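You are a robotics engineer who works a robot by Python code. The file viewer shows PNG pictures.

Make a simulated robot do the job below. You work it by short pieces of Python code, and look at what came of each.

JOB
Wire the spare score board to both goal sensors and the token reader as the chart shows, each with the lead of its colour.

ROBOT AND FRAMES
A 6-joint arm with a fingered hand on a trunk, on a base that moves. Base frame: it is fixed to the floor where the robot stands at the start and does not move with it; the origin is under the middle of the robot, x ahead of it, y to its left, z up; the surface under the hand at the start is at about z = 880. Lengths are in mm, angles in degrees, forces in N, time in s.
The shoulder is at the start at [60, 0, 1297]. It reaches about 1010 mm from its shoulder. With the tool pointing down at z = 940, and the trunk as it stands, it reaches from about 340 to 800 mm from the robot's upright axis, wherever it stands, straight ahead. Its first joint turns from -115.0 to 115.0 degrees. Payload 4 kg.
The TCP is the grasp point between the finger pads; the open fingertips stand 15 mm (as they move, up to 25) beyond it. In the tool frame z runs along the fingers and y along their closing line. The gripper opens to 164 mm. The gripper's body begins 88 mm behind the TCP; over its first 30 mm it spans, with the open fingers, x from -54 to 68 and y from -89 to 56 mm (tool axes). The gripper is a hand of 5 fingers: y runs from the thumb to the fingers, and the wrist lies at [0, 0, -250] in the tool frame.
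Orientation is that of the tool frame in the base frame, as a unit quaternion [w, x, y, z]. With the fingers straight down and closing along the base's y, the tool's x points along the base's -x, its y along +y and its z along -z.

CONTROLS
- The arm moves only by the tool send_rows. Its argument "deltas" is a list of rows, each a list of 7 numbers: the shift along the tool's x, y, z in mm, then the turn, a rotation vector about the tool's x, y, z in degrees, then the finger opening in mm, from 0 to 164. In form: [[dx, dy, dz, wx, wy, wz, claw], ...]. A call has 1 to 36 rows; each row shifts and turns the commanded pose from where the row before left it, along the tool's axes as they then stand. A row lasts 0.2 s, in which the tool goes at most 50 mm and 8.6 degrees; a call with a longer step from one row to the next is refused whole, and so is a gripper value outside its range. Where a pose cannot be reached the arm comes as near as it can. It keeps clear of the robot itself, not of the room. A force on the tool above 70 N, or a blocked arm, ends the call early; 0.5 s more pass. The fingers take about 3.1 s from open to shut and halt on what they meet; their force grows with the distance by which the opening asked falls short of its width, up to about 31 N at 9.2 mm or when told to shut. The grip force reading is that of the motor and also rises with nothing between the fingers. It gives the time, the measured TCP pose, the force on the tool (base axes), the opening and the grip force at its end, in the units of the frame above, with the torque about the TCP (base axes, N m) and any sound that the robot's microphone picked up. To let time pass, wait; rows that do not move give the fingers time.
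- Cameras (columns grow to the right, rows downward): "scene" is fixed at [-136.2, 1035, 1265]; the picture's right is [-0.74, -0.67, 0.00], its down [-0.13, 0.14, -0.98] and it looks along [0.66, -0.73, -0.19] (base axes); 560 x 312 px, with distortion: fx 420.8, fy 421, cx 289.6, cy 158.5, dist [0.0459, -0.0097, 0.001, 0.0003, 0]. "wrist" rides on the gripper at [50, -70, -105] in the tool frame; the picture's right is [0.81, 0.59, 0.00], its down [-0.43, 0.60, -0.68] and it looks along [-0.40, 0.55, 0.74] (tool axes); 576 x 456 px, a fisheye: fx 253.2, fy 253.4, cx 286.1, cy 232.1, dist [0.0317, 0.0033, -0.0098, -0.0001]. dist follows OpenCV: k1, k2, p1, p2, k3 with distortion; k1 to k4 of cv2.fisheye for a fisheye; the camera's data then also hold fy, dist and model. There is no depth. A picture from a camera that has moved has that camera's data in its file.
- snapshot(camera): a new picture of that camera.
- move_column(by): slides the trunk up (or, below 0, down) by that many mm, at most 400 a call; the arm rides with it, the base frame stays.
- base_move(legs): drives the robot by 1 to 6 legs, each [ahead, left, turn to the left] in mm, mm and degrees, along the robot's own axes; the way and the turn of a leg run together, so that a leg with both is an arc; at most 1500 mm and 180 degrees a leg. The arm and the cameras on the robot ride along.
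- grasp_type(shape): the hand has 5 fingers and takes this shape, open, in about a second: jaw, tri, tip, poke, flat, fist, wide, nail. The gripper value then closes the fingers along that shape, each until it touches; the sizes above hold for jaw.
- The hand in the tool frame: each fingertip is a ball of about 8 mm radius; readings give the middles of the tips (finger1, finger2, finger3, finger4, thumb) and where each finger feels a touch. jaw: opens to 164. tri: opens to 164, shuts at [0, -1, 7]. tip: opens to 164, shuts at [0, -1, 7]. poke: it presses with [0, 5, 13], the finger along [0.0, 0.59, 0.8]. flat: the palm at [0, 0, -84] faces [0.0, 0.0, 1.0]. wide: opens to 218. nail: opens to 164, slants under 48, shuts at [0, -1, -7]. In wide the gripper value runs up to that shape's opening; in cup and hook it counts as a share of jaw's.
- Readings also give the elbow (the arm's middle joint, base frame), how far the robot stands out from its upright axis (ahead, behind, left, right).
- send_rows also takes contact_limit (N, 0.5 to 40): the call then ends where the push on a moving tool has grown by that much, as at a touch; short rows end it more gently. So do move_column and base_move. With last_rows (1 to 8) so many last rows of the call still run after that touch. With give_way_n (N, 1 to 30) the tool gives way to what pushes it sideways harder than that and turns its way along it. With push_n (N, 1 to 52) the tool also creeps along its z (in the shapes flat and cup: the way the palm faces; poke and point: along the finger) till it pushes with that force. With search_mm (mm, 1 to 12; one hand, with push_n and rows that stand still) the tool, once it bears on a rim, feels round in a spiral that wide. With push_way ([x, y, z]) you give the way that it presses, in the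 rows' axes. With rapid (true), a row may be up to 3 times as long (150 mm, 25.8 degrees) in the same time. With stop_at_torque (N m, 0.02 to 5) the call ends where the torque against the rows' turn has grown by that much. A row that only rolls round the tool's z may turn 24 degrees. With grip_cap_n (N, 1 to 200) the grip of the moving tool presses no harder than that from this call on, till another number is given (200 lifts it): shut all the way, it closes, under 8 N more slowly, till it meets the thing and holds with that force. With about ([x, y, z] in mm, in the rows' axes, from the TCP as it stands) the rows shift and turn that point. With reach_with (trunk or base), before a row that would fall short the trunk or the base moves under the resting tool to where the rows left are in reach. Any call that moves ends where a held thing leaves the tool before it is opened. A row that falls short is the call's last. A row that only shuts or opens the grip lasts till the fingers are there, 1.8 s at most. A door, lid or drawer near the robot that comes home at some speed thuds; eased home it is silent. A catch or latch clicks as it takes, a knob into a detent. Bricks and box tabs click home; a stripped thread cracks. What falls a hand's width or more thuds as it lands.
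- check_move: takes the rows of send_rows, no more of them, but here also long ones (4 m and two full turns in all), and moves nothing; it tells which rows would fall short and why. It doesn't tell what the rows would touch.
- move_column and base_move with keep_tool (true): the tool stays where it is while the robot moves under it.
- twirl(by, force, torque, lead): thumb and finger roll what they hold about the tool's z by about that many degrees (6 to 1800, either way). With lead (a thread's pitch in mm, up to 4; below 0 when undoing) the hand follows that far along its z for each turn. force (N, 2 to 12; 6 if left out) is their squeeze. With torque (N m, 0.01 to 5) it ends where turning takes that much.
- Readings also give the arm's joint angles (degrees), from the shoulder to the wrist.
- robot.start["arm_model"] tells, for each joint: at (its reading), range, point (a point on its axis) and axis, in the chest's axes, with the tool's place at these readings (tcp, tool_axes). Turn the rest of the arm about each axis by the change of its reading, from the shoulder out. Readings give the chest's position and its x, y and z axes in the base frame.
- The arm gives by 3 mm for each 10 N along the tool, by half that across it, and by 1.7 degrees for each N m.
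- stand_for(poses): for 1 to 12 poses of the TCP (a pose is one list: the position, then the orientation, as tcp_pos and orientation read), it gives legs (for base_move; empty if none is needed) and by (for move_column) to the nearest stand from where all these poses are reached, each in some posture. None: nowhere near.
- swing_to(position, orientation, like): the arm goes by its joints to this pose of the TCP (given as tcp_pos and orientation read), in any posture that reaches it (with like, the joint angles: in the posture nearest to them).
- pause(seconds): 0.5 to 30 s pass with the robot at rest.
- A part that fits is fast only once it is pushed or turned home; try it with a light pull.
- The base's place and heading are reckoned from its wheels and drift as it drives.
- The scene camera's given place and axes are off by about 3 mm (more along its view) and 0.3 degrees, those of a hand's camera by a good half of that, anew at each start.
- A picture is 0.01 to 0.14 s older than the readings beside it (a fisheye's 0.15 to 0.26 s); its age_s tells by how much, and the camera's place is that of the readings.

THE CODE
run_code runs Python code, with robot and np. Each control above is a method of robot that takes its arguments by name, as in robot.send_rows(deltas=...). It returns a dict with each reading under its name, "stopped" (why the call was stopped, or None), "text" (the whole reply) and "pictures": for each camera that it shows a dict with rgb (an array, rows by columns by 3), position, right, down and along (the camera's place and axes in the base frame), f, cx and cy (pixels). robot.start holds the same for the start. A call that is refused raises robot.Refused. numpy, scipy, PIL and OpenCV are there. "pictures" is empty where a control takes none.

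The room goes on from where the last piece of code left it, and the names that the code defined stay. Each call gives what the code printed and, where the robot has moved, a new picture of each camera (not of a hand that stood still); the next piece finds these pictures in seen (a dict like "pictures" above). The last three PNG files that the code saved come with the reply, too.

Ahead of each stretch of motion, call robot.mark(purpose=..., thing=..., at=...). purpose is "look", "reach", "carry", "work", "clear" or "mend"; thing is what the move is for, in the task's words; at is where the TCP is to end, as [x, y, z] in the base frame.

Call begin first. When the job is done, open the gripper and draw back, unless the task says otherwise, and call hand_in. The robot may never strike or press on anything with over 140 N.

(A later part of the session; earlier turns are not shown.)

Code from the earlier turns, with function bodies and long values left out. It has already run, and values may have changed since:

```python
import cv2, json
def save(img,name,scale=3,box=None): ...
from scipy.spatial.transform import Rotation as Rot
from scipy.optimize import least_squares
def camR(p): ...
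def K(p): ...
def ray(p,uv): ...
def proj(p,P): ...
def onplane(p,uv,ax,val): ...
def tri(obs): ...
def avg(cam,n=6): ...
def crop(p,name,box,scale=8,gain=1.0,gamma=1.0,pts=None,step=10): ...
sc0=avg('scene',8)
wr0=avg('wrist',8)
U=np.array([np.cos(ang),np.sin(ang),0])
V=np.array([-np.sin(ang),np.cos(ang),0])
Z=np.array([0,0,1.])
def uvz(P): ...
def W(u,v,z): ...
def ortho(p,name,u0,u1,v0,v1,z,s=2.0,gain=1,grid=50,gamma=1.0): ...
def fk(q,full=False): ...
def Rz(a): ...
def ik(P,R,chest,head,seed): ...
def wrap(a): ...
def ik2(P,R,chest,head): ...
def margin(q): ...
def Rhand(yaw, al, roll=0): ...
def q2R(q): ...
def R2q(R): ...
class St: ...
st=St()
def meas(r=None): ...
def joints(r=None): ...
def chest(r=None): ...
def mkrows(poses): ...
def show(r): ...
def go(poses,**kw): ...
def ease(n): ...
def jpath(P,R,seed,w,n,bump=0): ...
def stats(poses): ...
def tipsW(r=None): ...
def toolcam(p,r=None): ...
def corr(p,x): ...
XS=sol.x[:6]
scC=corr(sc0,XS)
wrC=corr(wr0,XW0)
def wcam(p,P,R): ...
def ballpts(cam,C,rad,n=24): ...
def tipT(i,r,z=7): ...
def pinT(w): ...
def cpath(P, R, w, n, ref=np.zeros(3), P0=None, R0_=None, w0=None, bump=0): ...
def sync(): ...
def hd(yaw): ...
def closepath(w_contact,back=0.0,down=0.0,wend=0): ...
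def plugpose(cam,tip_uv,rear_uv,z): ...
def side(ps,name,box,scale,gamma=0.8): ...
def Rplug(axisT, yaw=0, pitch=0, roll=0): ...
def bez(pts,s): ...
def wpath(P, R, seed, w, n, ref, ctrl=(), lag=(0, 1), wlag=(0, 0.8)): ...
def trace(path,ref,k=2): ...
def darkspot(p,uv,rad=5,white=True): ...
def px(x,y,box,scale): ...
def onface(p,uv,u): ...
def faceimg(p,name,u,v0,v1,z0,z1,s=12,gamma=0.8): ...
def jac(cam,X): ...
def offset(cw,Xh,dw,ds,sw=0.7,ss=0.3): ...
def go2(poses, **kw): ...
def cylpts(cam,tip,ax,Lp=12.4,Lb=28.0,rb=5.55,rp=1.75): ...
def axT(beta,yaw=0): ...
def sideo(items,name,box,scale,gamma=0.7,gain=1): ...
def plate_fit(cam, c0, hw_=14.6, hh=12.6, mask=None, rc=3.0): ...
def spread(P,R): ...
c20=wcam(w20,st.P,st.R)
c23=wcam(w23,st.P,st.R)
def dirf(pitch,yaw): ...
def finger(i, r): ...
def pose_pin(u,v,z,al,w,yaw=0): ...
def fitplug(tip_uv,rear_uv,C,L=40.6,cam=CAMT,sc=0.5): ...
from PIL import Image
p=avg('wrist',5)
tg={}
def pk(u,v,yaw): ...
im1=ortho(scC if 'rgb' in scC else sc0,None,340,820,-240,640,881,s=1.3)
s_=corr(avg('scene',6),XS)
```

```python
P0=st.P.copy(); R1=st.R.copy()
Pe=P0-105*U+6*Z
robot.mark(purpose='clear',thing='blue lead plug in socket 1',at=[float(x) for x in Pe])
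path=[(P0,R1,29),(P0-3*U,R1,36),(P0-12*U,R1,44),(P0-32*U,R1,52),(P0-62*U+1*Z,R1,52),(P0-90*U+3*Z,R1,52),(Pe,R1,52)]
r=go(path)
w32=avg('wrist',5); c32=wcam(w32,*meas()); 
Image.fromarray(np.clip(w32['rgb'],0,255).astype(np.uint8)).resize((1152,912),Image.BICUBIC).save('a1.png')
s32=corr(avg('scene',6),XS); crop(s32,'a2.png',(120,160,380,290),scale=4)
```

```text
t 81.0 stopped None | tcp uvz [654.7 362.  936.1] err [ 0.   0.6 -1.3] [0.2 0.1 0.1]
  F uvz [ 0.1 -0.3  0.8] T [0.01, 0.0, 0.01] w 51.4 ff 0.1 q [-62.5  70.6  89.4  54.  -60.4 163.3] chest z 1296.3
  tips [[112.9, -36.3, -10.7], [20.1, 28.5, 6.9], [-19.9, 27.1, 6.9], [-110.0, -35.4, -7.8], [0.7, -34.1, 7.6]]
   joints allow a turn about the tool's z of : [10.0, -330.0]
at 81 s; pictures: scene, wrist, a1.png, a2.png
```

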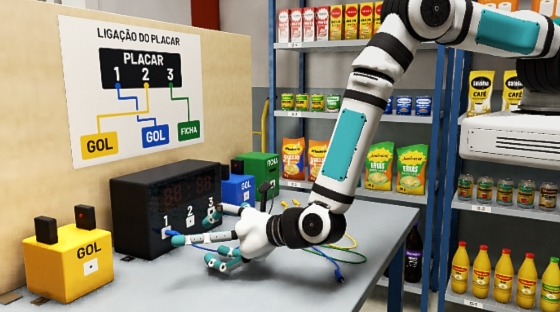

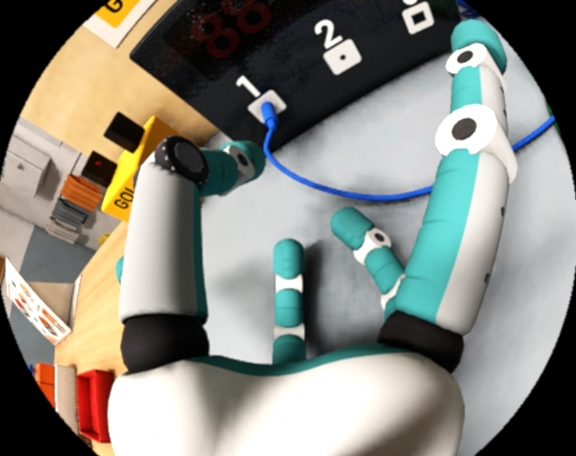

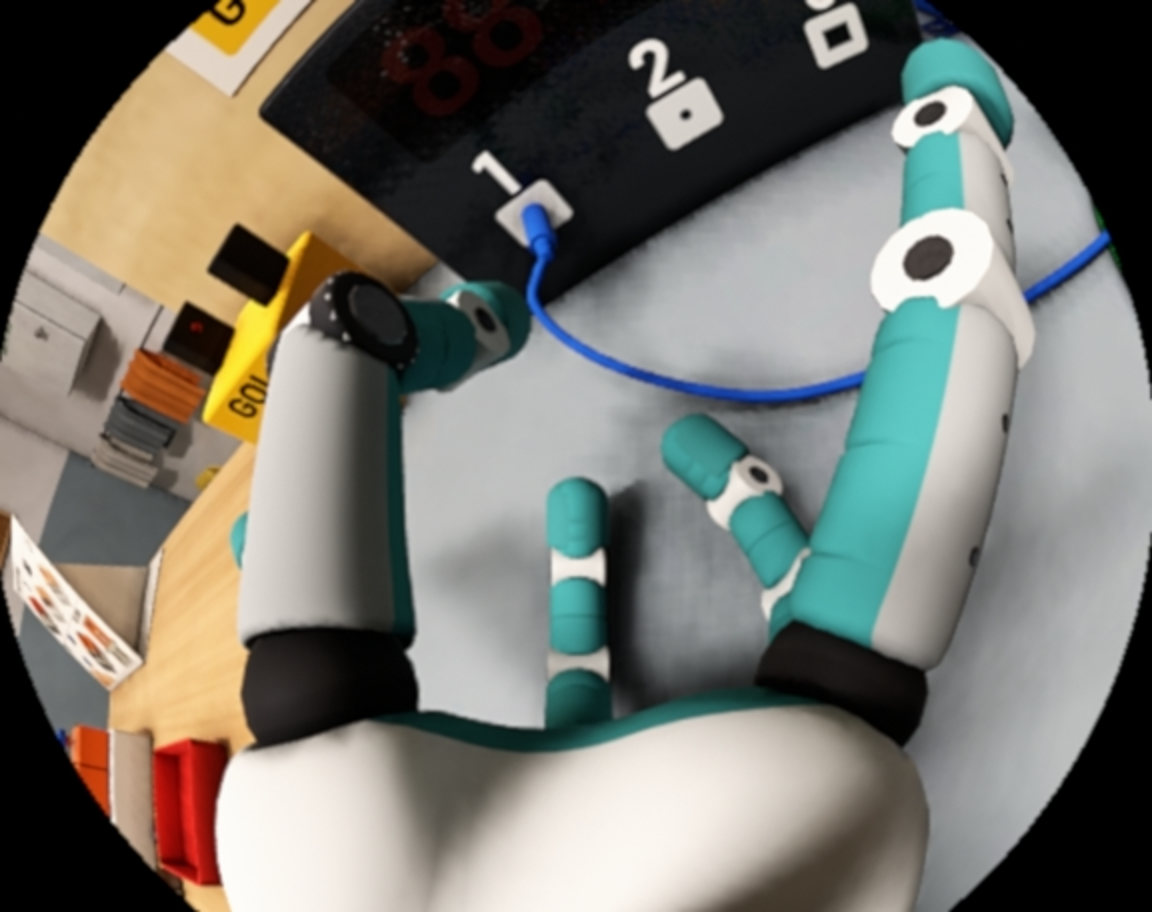

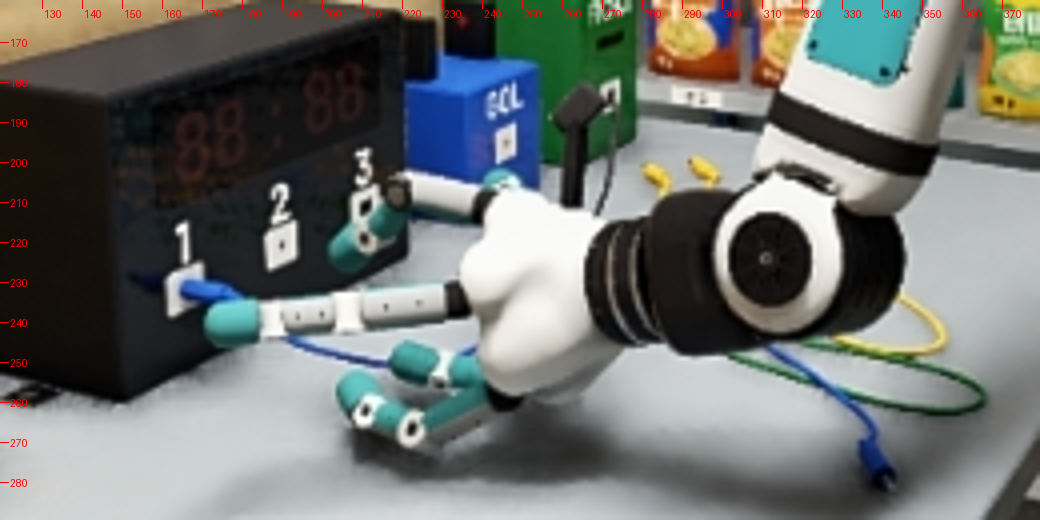

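```python
P,R,w=pose_pin(672,141,930,44,54,-19)
robot.mark(purpose='reach',thing='green lead plug',at=[float(x) for x in pose_pin(701,131,889,44,54,-19)[0]])
path=cpath(P,R,54,9,ref=pinT(54),bump=30); stats(path); trace(path,pinT(54),2)
print(robot.check_move(deltas=mkrows(path))['text'])
r=go(path)
w33=avg('wrist',6); c33=wcam(w33,*meas())
Image.fromarray(np.clip(w33['rgb'],0,255).astype(np.uint8)).resize((1152,912),Image.BICUBIC).save('a1.png')
ortho(c33,'a2.png',600,790,20,240,887,s=4.5,grid=20)
```

```text
n 9 max step 35.8 4.9
[656. 332. 923.] dip 20.0 yaw -3.0 roll -0.0 f1 [656. 219. 990.] f4 [667. 445. 991.] 54
[661. 267. 947.] dip 28.0 yaw -8.0 roll -1.0 f1 [ 660.  152. 1011.] f4 [ 692.  376. 1014.] 54
[667. 202. 947.] dip 36.0 yaw -13.0 roll -1.0 f1 [ 663.   86. 1008.] f4 [ 717.  305. 1012.] 54
[671. 148. 932.] dip 43.0 yaw -18.0 roll -0.0 f1 [665.  31. 992.] f4 [737. 246. 992.] 54
every row is in reach
fingertips at the last pose, as now bent (base frame): [[636.0, 204.0, 987.0], [609.0, 299.0, 928.0], [612.0, 338.0, 929.0], [650.0, 426.0, 985.0], [653.0, 316.0, 973.0]]
t 83.1 stopped None | tcp uvz [689.1 138.5 952.1] err [ 3.3  2.3 -3.1] [0.4 0.1 0. ]
  F uvz [ 0.8  0.8 -0.1] T [-0.01, -0.01, -0.01] w 52.7 ff 0.1 q [-40.3  52.5 103.3  68.5 -31.8 148.7] chest z 1296.2
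  tips [[112.9, -36.3, -10.7], [20.1, 28.5, 6.9], [-20.6, 27.8, 7.0], [-110.0, -35.4, -7.8], [0.5, -34.7, 7.2]]
   joints allow a turn about the tool's z of : [20.0, -320.0]
at 83 s; pictures: scene, wrist, a1.png, a2.png
```

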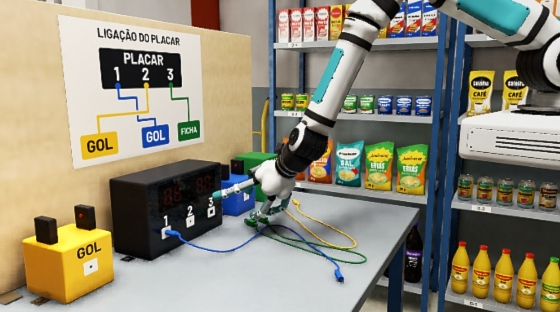

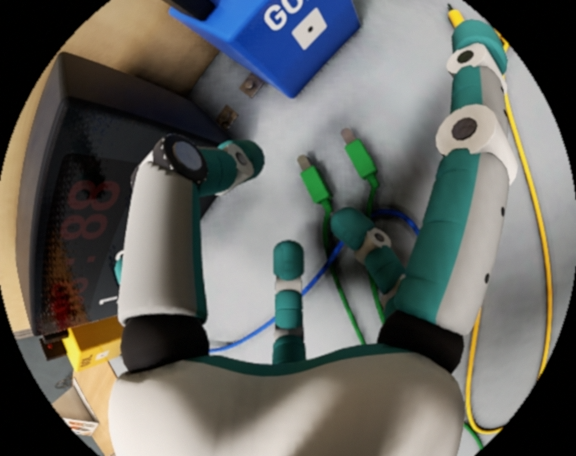

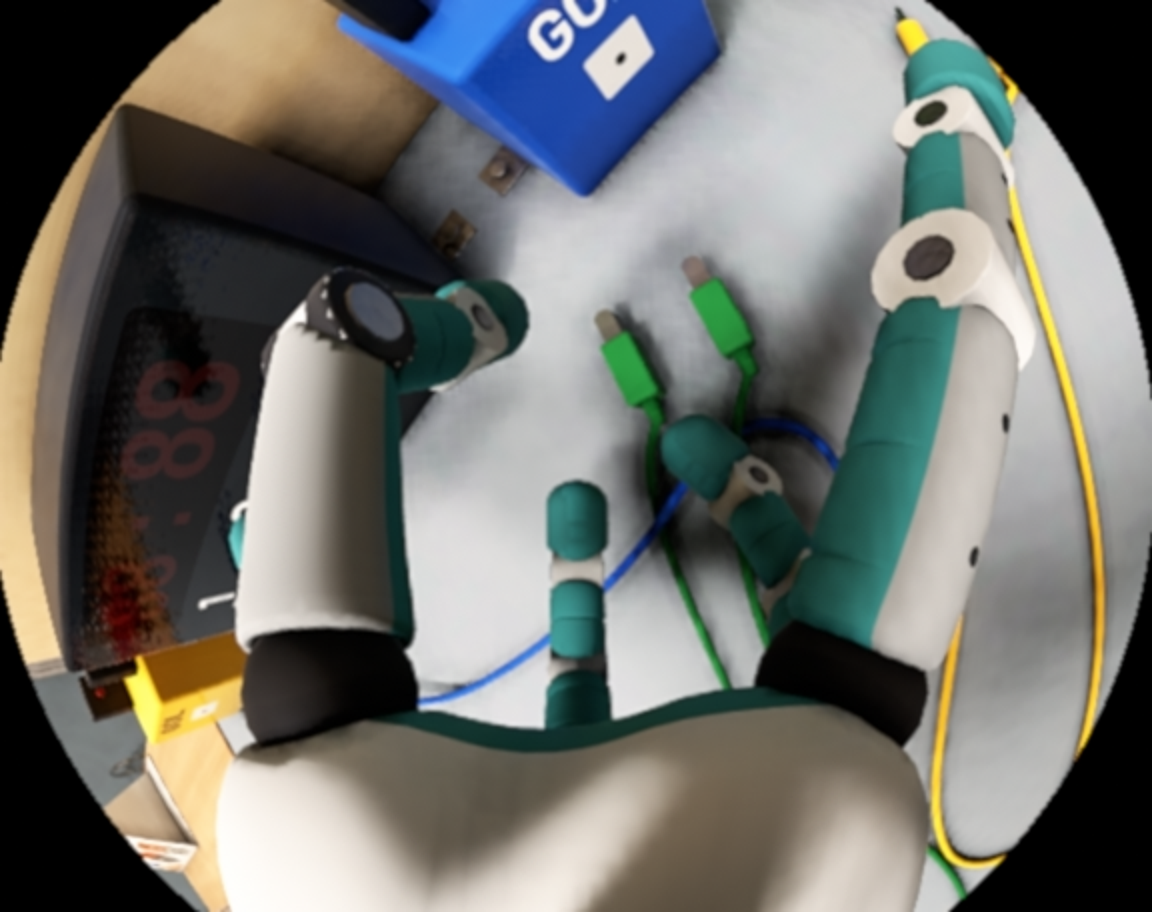

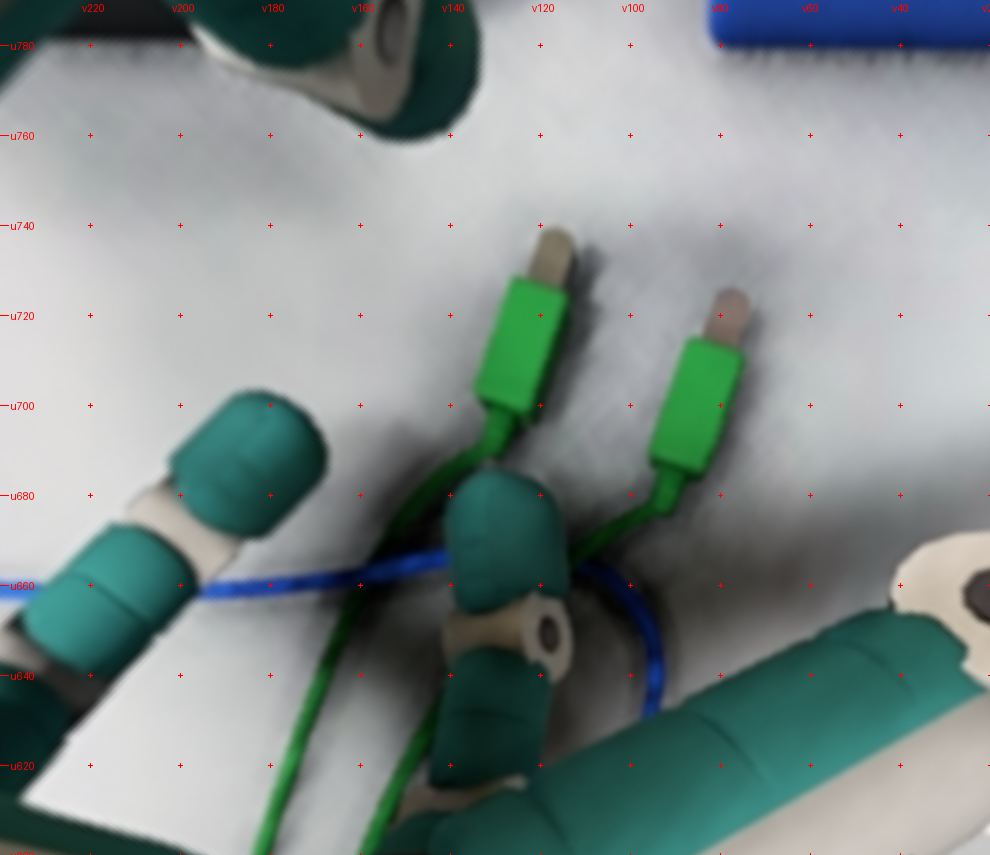

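```python
w33=avg('wrist',14); c33=wcam(w33,*meas())
crop(w33,'a1.png',(285,118,390,223),scale=10,gamma=0.8)
crop(w32,'a2.png',(395,0,440,40),scale=20)
s33=corr(avg('scene',12),XS); crop(s33,'a3.png',(195,170,295,240),scale=10)
```

```text
at 83 s; pictures: a1.png, a2.png, a3.png
```

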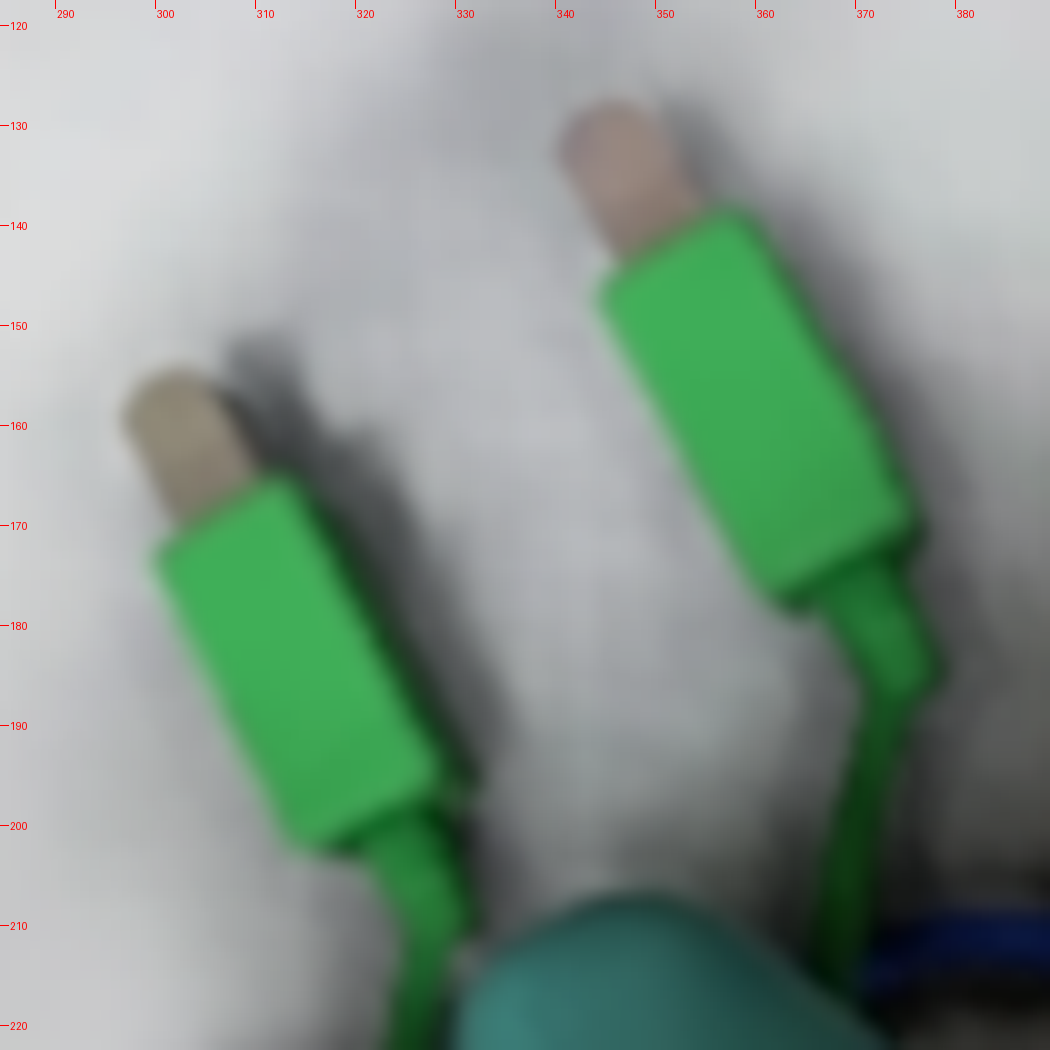

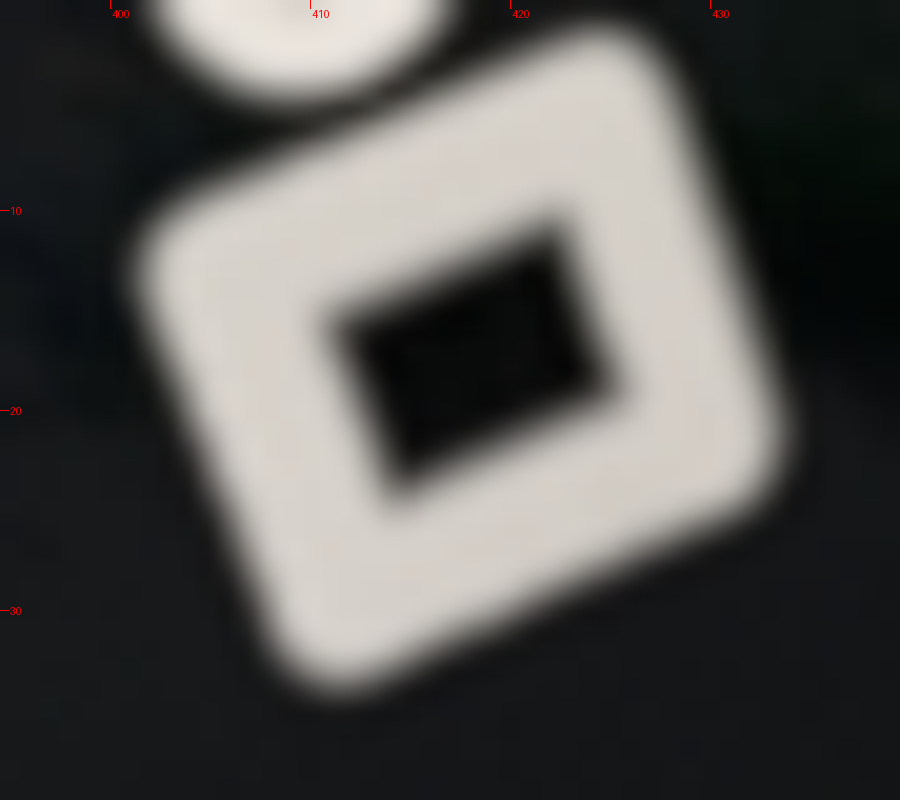

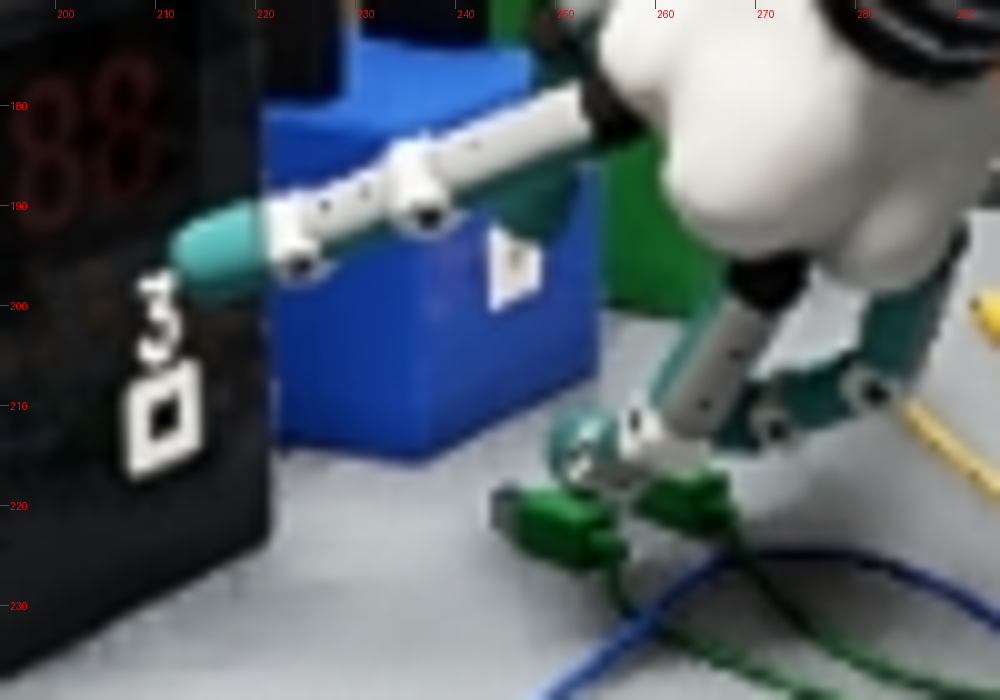

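```python
Gc=W(712,124,887)
print('cam33',uvz(c33['position']).round(1))
for n in list(range(1,34)):
    c_=globals().get('c%d'%n)
    if isinstance(c_,dict) and 'rgb' in c_:
        d=Gc-c_['position']; uv=proj(c_,Gc)[0]
        if np.hypot(uv[0]-286,uv[1]-232)<290 and 0<uv[1]<456: print(n,uv.round(0),'dist',np.linalg.norm(d).round(0),'d',uvz(d).round(0))
for nm,c_ in (('wr0',wr0),('wrC',wrC)):
    d=Gc-c_['position']; print(nm,proj(c_,Gc)[0].round(0),uvz(d).round(0))
crop(scC,'a1.png',(238,208,274,232),scale=28,gamma=0.8,step=2)
for zz in (890,893,896):
    X=onplane(c33,[(299.8,173),(312.5,164.6),(329.3,195.3),(313.3,202.3)],2,zz); print(zz,uvz(X[0]).round(1),uvz(X[1]).round(1),uvz(X[2]).round(1),uvz(X[3]).round(1),[np.linalg.norm(X[i]-X[(i+1)%4]).round(1) for i in range(4)])
X=onface(c32,[(410.6,15.2),(422.6,9.7),(425.8,19.3),(414.2,25.2)],785); print([uvz(x).round(1) for x in X])
```

```text
cam33 [ 647.4   99.1 1075.1]
19 [514.  61.] dist 224.0 d [  34. -154. -159.]
20 [527.  80.] dist 203.0 d [  26. -136. -148.]
21 [528.  78.] dist 201.0 d [  26. -136. -146.]
23 [519.  72.] dist 205.0 d [  21. -134. -153.]
33 [315. 185.] dist 200.0 d [  65.   25. -188.]
wr0 [317. 245.] [ 340.  378. -494.]
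wrC [317. 244.] [ 340.  378. -496.]
890 [727.4 125.5 890. ] [723.8 113.7 890. ] [697.2 122.1 890. ] [702.8 134.6 890. ] [np.float64(12.3), np.float64(28.0), np.float64(13.8), np.float64(26.2)]
893 [726.1 125.  893. ] [722.6 113.4 893. ] [696.3 121.7 893. ] [701.9 134.1 893. ] [np.float64(12.1), np.float64(27.5), np.float64(13.6), np.float64(25.8)]
896 [724.8 124.6 896. ] [721.4 113.2 896. ] [695.5 121.3 896. ] [701.  133.5 896. ] [np.float64(11.9), np.float64(27.1), np.float64(13.4), np.float64(25.4)]
[array([785. , 205.5, 935.5]), array([785. , 191.8, 935.7]), array([785. , 191.9, 925.7]), array([785. , 205.6, 925.1])]
at 83 s; pictures: a1.png
```

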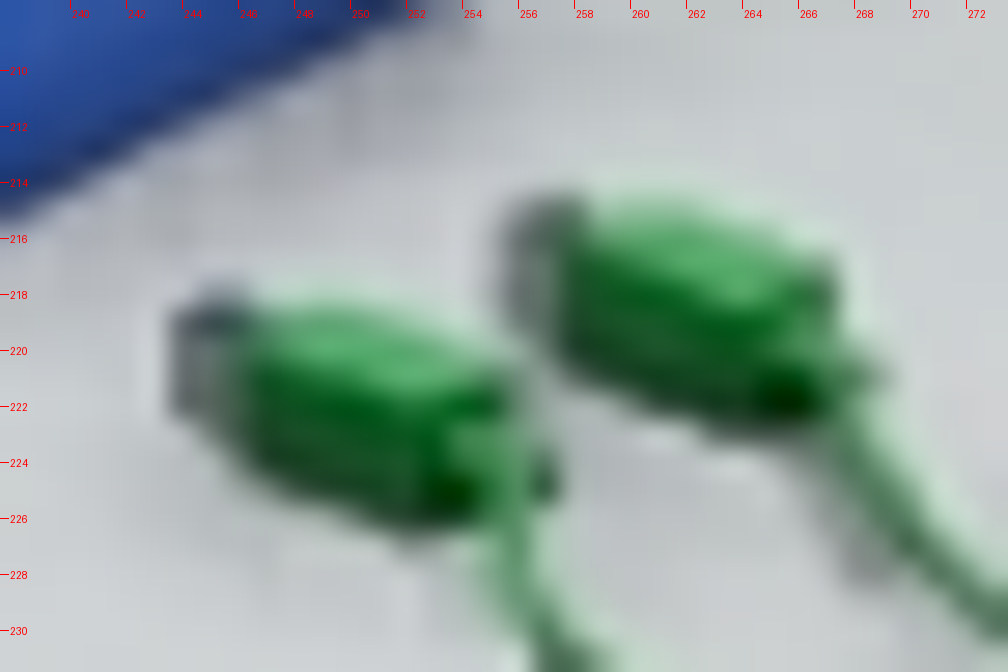

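```python
ims=[]
for n in (19,20,21,23):
    c_=globals()['c%d'%n]; uv=proj(c_,W(706,105,887))[0]
    x0=int(min(uv[0]-45,576-90)); y0=int(max(uv[1]-45,0))
    crop(c_,'t.png',(x0,y0,x0+90,y0+90),scale=6,gamma=0.7); ims.append(Image.open('t.png').copy())
im=Image.new('RGB',(1080,1080))
for i,a in enumerate(ims): im.paste(a,((i%2)*540,(i//2)*540))
im.save('a1.png')
crop(wr0,'a2.png',(295,220,345,265),scale=20,gamma=0.8)
```

```text
at 83 s; pictures: t.png, a1.png, a2.png
```

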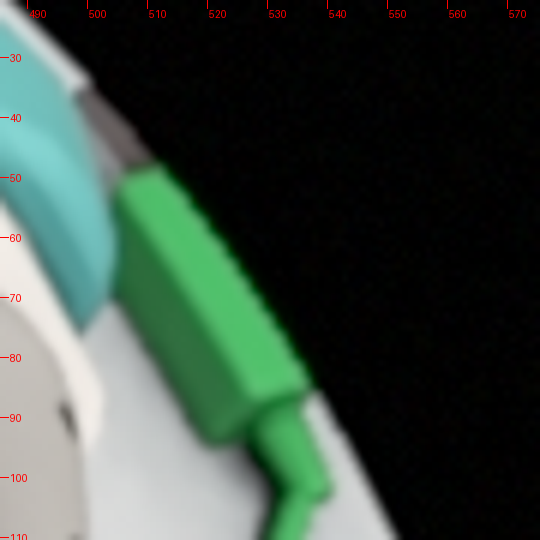

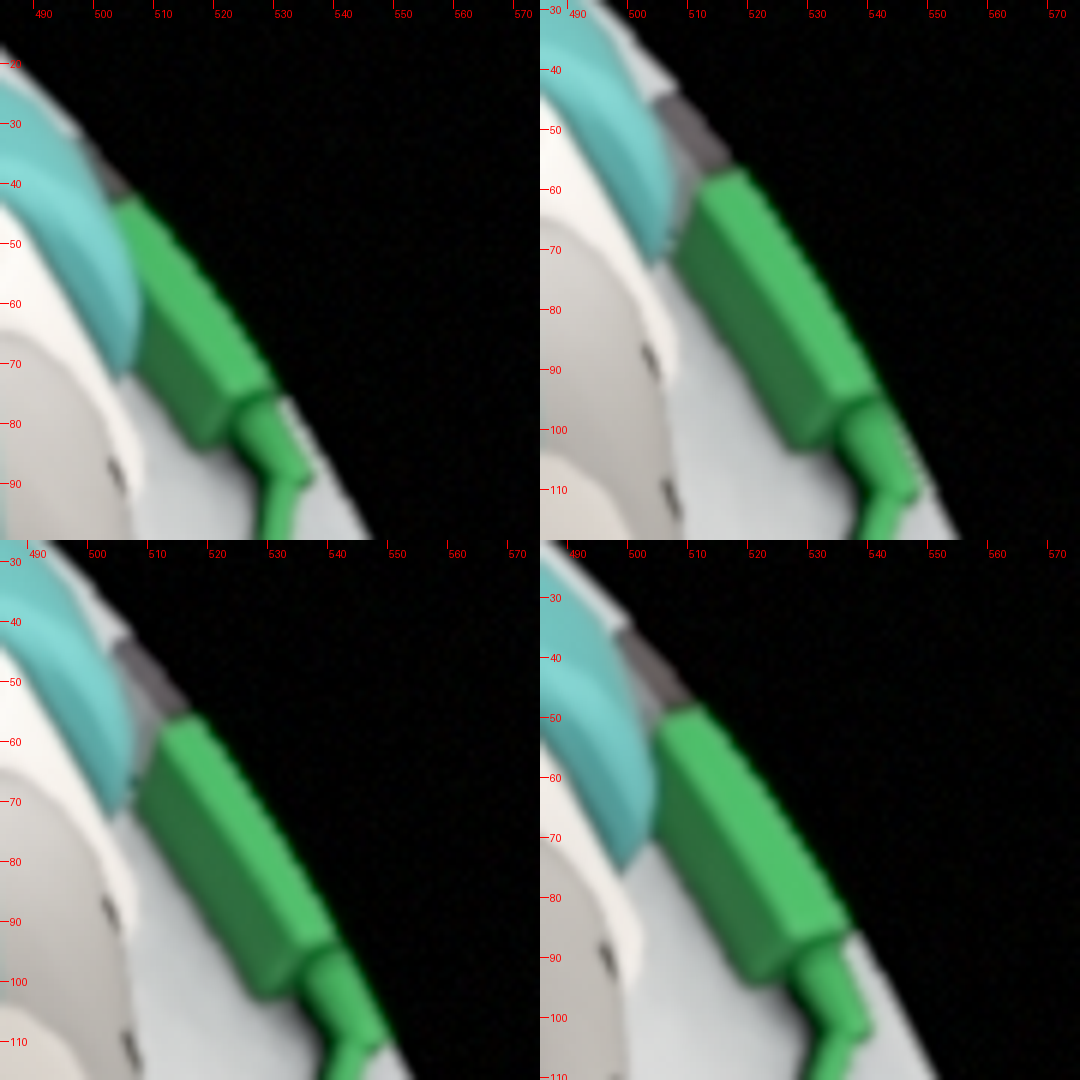

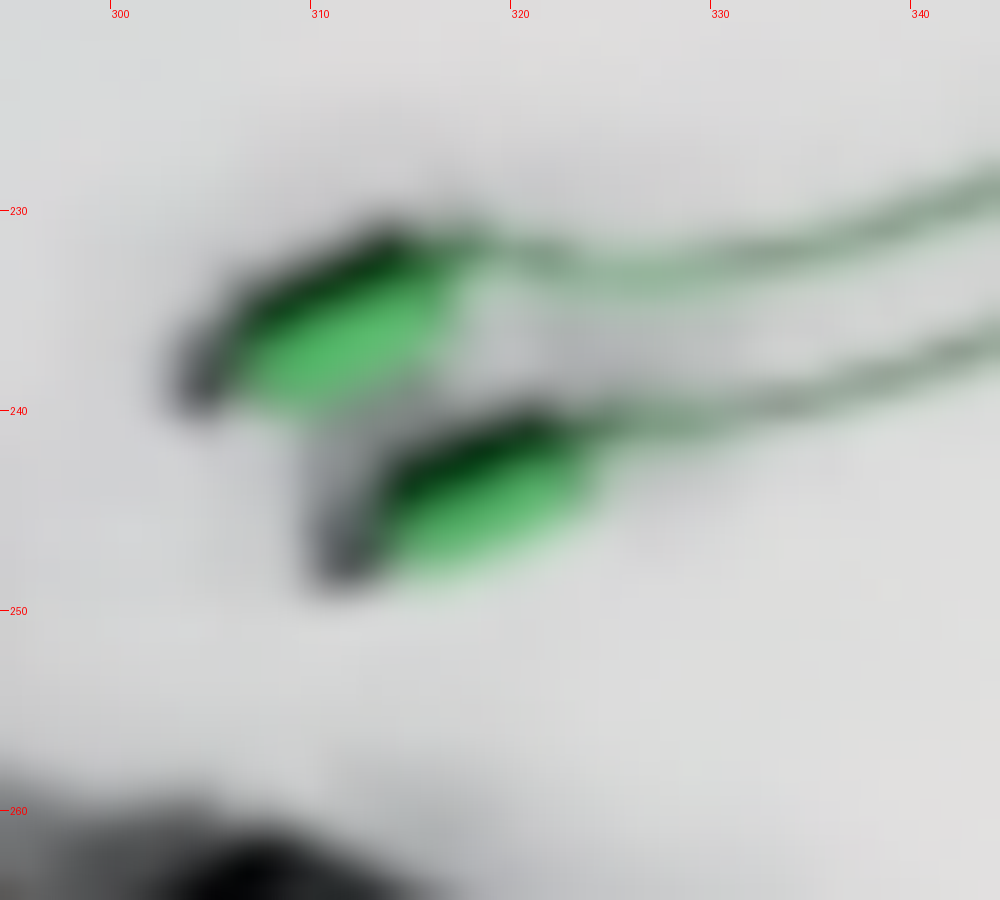

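```python
def boxpts(cx,cy,yaw,L,Wd,H,z0,roll=0):
    a=hd(yaw); b=np.cross(Z,a); Rr=Rot.from_rotvec(a*np.radians(roll)).as_matrix(); b=Rr@b; zz=Rr@Z
    C=W(cx,cy,z0+H/2)
    return {(i,j,k):C+a*i*L/2+b*j*Wd/2+zz*k*H/2 for i in(-1,1) for j in(-1,1) for k in(-1,1)}
obs_=[(c33,0,(1,1,1),(299.6,172.8)),(c33,0,(1,-1,1),(312.8,164.3)),(c33,0,(-1,-1,1),(329.3,195.6)),(c33,0,(-1,1,1),(313.6,202.8)),(c33,0,(-1,-1,-1),(332.6,197.3)),
      (c23,1,(1,1,1),(505,51.3)),(c23,1,(1,-1,1),(512,47.5)),(c23,1,(-1,1,1),(526.7,88.3)),(c23,1,(-1,-1,1),(537,85)),(c23,1,(-1,1,-1),(520.5,95.5)),
      (c20,2,(1,1,1),(511.5,59.5)),(c20,2,(1,-1,1),(518.5,56)),(c20,2,(-1,1,1),(534.3,97)),(c20,2,(-1,1,-1),(528,104.6)),(c20,2,(1,1,-1),(506.5,71.5))]
def f(x):
    B=boxpts(*x[:6],882); o=[np.zeros(3),x[6:9],x[9:12]]
    return np.r_[np.concatenate([proj(c_,B[k]+o[i])[0]-uv for c_,i,k,uv in obs_])/0.5,x[6:]/2]
s=least_squares(f,[711,123,-19,27,12,15,0,0,0,0,0,0]); print(s.x.round(1),s.cost, np.sqrt(np.diag(np.linalg.inv(s.jac.T@s.jac))).round(1))
gB=s.x[:6]
X=onplane(c33,[(296.5,159),(304.5,154.3),(310.3,165),(302,170)],2,895.5); print([uvz(x).round(1) for x in X],[np.linalg.norm(X[i]-X[(i+1)%4]).round(1) for i in range(4)])
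```

```text
[711.3 123.3 -17.7  28.2  10.6  12.2   0.8   2.5  -0.9   0.5   3.   -1.3] 71.64474235917412 [0.2 0.2 0.4 0.2 0.3 0.4 0.5 1.  1.2 0.6 1.  1.2]
[array([734.9, 118.4, 895.5]), array([732.3, 111.5, 895.5]), array([722.7, 114.6, 895.5]), array([725.2, 121.8, 895.5])] [np.float64(7.4), np.float64(10.0), np.float64(7.6), np.float64(10.2)]
at 83 s; pictures: none, as the robot has not moved
```

```python
from PIL import ImageDraw
def rect(p,O,a,b,ra,rb,s=14,gamma=0.75):
    aa=np.arange(ra[0],ra[1],1/s); bb=np.arange(rb[1],rb[0],-1/s)
    P=O+aa[None,:,None]*a+bb[:,None,None]*b
    q=proj(p,P.reshape(-1,3)).reshape(len(bb),len(aa),2).astype(np.float32)
    img=cv2.remap(np.asarray(p['rgb'],np.float32),q[...,0],q[...,1],cv2.INTER_CUBIC)
    im=Image.fromarray((255*(np.clip(img,0,255)/255)**gamma).astype(np.uint8)); d=ImageDraw.Draw(im)
    for x in np.arange(np.ceil(ra[0]/5)*5,ra[1],5):
        d.text(((x-ra[0])*s,2),'%d'%x,fill=(255,0,0))
        for y in np.arange(np.ceil(rb[0]/5)*5,rb[1],5):
            X,Y=(x-ra[0])*s,(rb[1]-y)*s; d.line([X-2,Y,X+2,Y],fill=(255,0,0)); d.line([X,Y-2,X,Y+2],fill=(255,0,0))
    for y in np.arange(np.ceil(rb[0]/5)*5,rb[1],5): d.text((2,(rb[1]-y)*s-5),'%d'%y,fill=(255,0,0))
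    return im
def stack(ims,name,vert=True):
    Wd=max(i.width for i in ims) if vert else sum(i.width for i in ims); Hh=sum(i.height for i in ims) if vert else max(i.height for i in ims)
    im=Image.new('RGB',(Wd,Hh)); o=0
    for i in ims:
        im.paste(i,(0,o) if vert else (o,0)); o+=i.height if vert else i.width
    im.save(name)
a=hd(-18); b=np.cross(Z,a); O=W(711,123.3,882)
stack([rect(c23,O+b*8.5,a,Z,(-30,35),(-8,28)),rect(c20,O+b*8.5,a,Z,(-30,35),(-8,28))],'a1.png')
stack([rect(c33,O+Z*15,a,b,(-30,35),(-15,15)),rect(scC,O+b*6,a,Z,(-30,35),(-8,28))],'a2.png')
for c_ in (c23,c20,scC,c33):
    d=O-c_['position']; print((d@a).round(),(d@b).round(),d[2].round())
```

```text
60.0 -122.0 -158.0
66.0 -122.0 -153.0
814.0 -689.0 -381.0
53.0 43.0 -193.0
at 83 s; pictures: a1.png, a2.png
```

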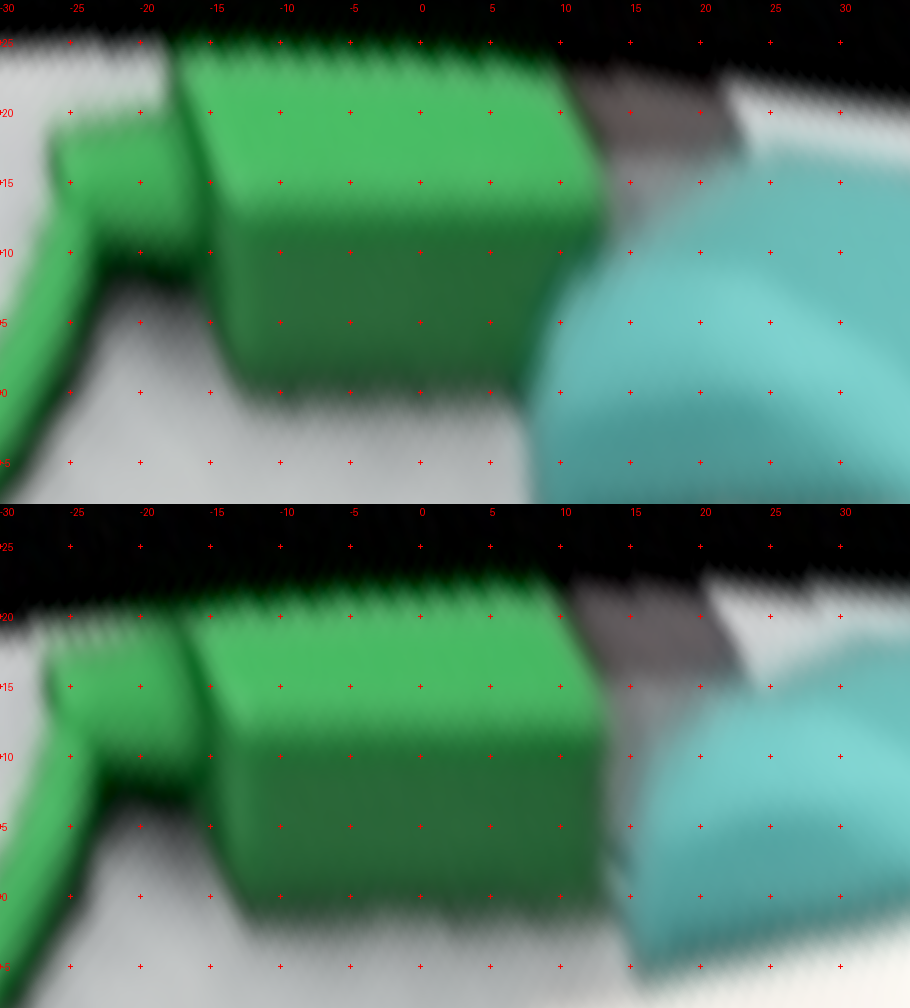

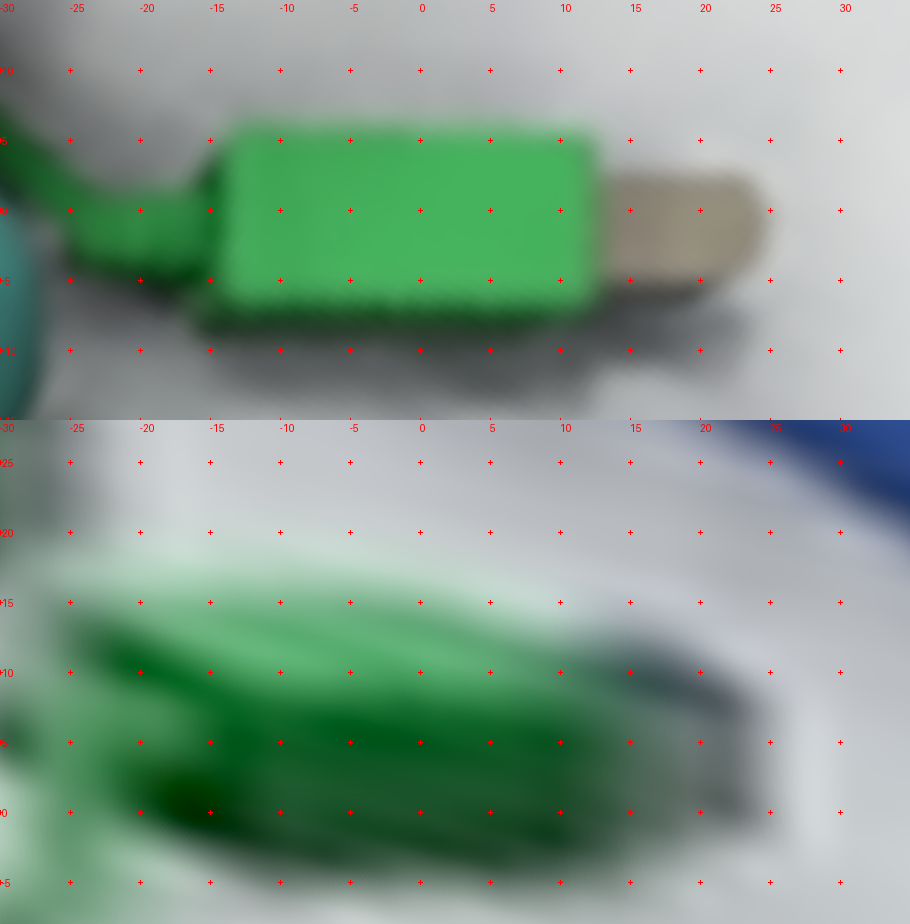

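```python
ims=[]
for c_ in (wrC,scC,s33):
    row=[]
    for v in (200,-118):
        row.append(rect(c_,W(785,v,927),-V,Z,(-22,22),(-18,18),s=10,gamma=1.0))
    stack(row,'t.png',False); ims.append(Image.open('t.png').copy())
stack(ims,'a1.png')
for n in range(1,34):
    c_=globals().get('c%d'%n)
    if isinstance(c_,dict) and 'rgb' in c_:
        Gc=W(785,-118,928); d=Gc-c_['position']; uv=proj(c_,Gc)[0]
        if np.hypot(uv[0]-286,uv[1]-232)<290 and 0<uv[1]<456: print(n,uv.round(0),'d',uvz(d).round(0))
a=hd(-18); b=np.cross(Z,a)
stack([rect(c33,W(711,123.3,896),a,b,(-30,35),(-15,15),gamma=1.3),rect(c33,W(697,84,896),a,b,(-30,35),(-15,15),gamma=1.3)],'a2.png')
for al in (44,50,55,60):
    R=Rhand(0,al); print(al,[uvz(R@(x-pinT(55))).round(1) for x in finger(1,35.5)])
```

```text
44 [array([-73.9, -24.4,  64.6]), array([-47.2, -37. ,  14.7]), array([-17.8, -29.9,  -0.2]), array([ -0.1, -20.9,   0.1])]
50 [array([-66.7, -24.4,  72. ]), array([-45.4, -37. ,  19.5]), array([-17.7, -29.9,   1.7]), array([ -0.1, -20.9,   0.2])]
55 [array([-60.2, -24.4,  77.5]), array([-43.5, -37. ,  23.4]), array([-17.5, -29.9,   3.2]), array([ -0.1, -20.9,   0.2])]
60 [array([-53.2, -24.4,  82.4]), array([-41.3, -37. ,  27.1]), array([-17.1, -29.9,   4.7]), array([ -0.1, -20.9,   0.2])]
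at 83 s; pictures: t.png, a1.png, a2.png
```

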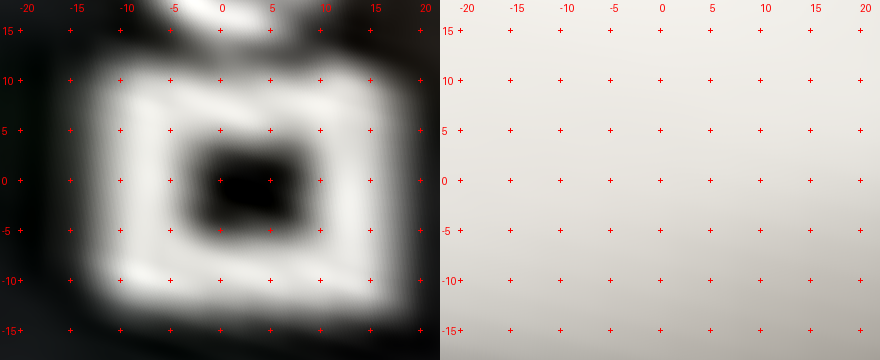

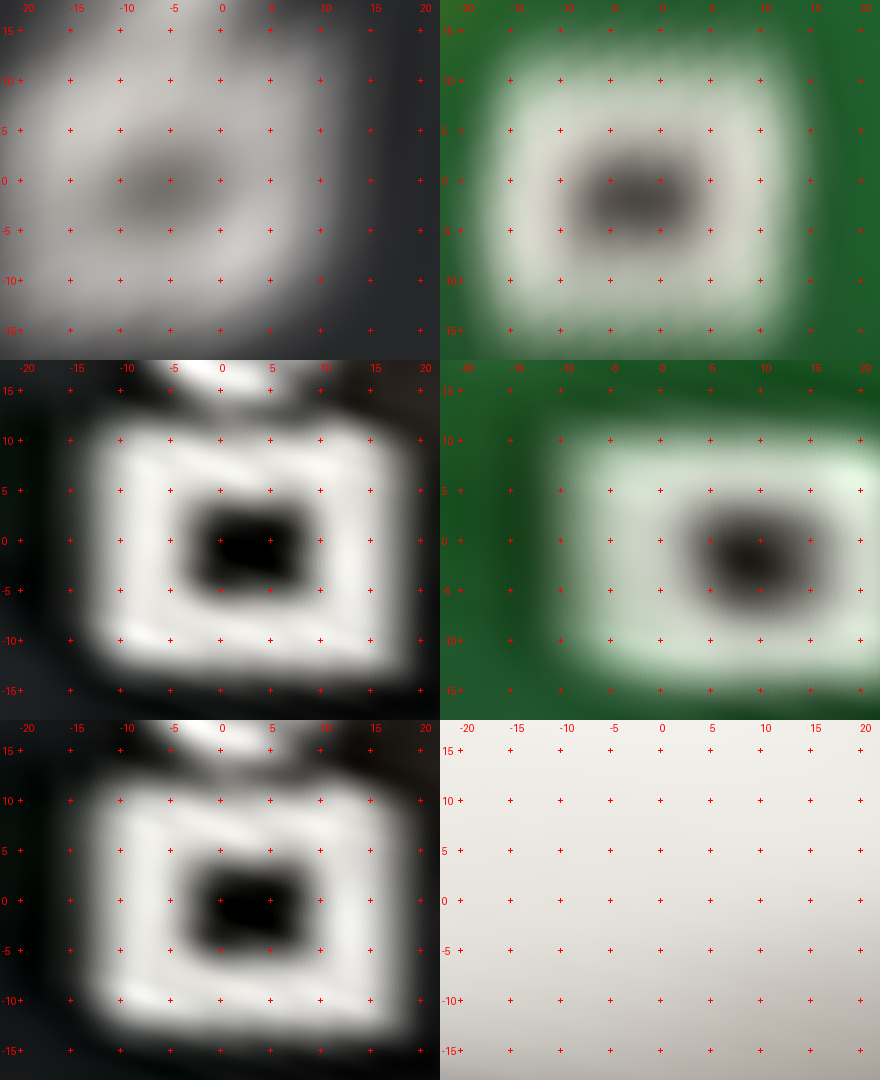

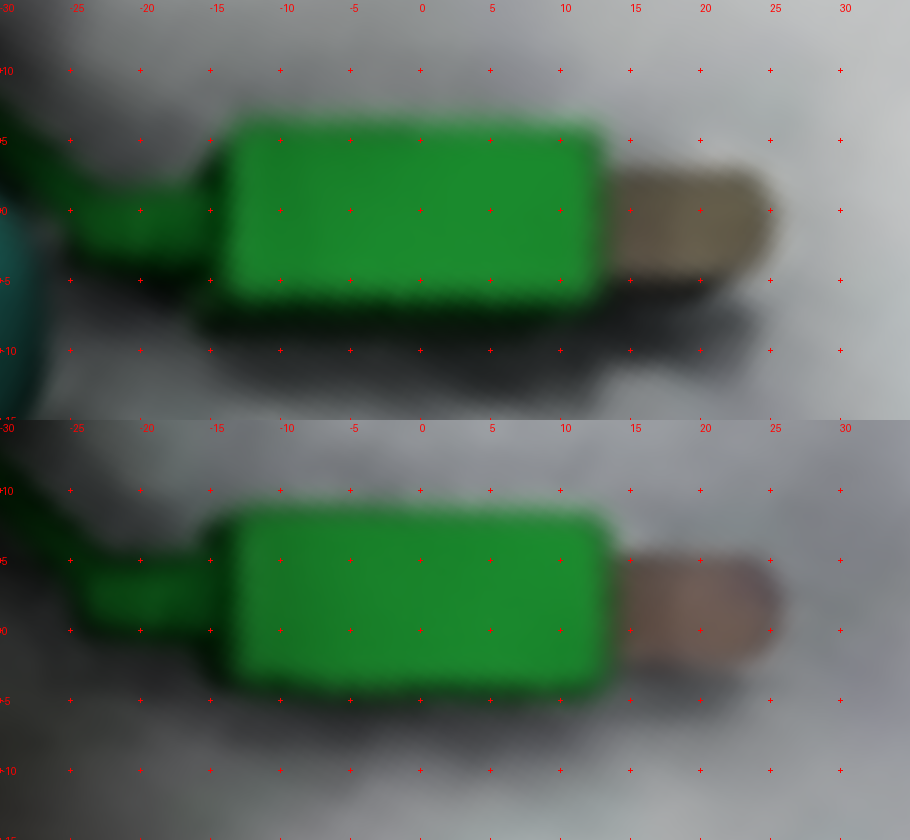

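```python
a=hd(-18); b=np.cross(Z,a)
def ctr(O,x,y):
    Xp=O+a*x+b*y; d=Xp-c33['position']; return c33['position']+d*(895-c33['position'][2])/d[2]
GB=ctr(W(711,123.3,896),-0.3,-0.25); GA=ctr(W(697,84,896),0.0,2.1)
a=hd(-19); b=np.cross(Z,a)
print(uvz(GB).round(1),uvz(GA).round(1),'lateral',((GB-GA)@b).round(1),'axial',((GB-GA)@a).round(1))
yawH=-8; lat=(GB-GA)@b; sp=lat/np.cos(np.radians(11)); wR=2*(sp/2/0.588-8)+0.6
Mid=(GB+GA)/2+b*2.9; print('w',wR,uvz(Mid))
Rr=Rhand(yawH,52); P=Mid+Z*(8+9)-Rr@pinT(wR)
robot.mark(purpose='reach',thing='green lead plugs, to roll them onto their broad side',at=[float(x) for x in P-9*Z])
path=cpath(P,Rr,float(wR),5,ref=pinT(wR),bump=3); stats(path); trace(path,pinT(wR),1)
print([ik2(p,r_,*chest())[0].round(0) for p,r_,_ in path])
print(robot.check_move(deltas=mkrows(path))['text'])
```

```text
[711.  123.3 895. ] [697.9  85.9 895. ] lateral 39.6 axial 0.2
w 53.175755009862236 [705.40404661 107.3485387  895.        ]
n 5 max step 14.4 3.6
[676. 137. 929.] dip 45.0 yaw -18.0 roll 0.0 f1 [672.  20. 988.] f4 [742. 235. 988.] 53
[684. 129. 926.] dip 47.0 yaw -15.0 roll 0.0 f1 [689.  10. 984.] f4 [747. 229. 983.] 53
[693. 120. 921.] dip 49.0 yaw -12.0 roll 0.0 f1 [706.   1. 978.] f4 [753. 223. 977.] 53
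[702. 111. 915.] dip 51.0 yaw -9.0 roll 0.0 f1 [722.  -7. 970.] f4 [759. 216. 969.] 53
[705. 107. 912.] dip 52.0 yaw -8.0 roll 0.0 f1 [729. -10. 966.] f4 [761. 214. 966.] 53
[array([ -39.,   52.,  103., -112.,   31.,  -33.]), array([ -37.,   52.,  103., -115.,   26.,  -35.]), array([ -34.,   53.,  101., -117.,   22.,  -37.]), array([ -32.,   54.,   99., -118.,   18.,  -40.]), array([ -31.,   54.,   98., -119.,   16.,  -41.])]
every row is in reach
fingertips at the last pose, as now bent (base frame): [[706.0, 189.0, 963.0], [654.0, 276.0, 910.0], [648.0, 316.0, 910.0], [676.0, 410.0, 961.0], [700.0, 302.0, 949.0]]
at 83 s; pictures: scene, wrist
```

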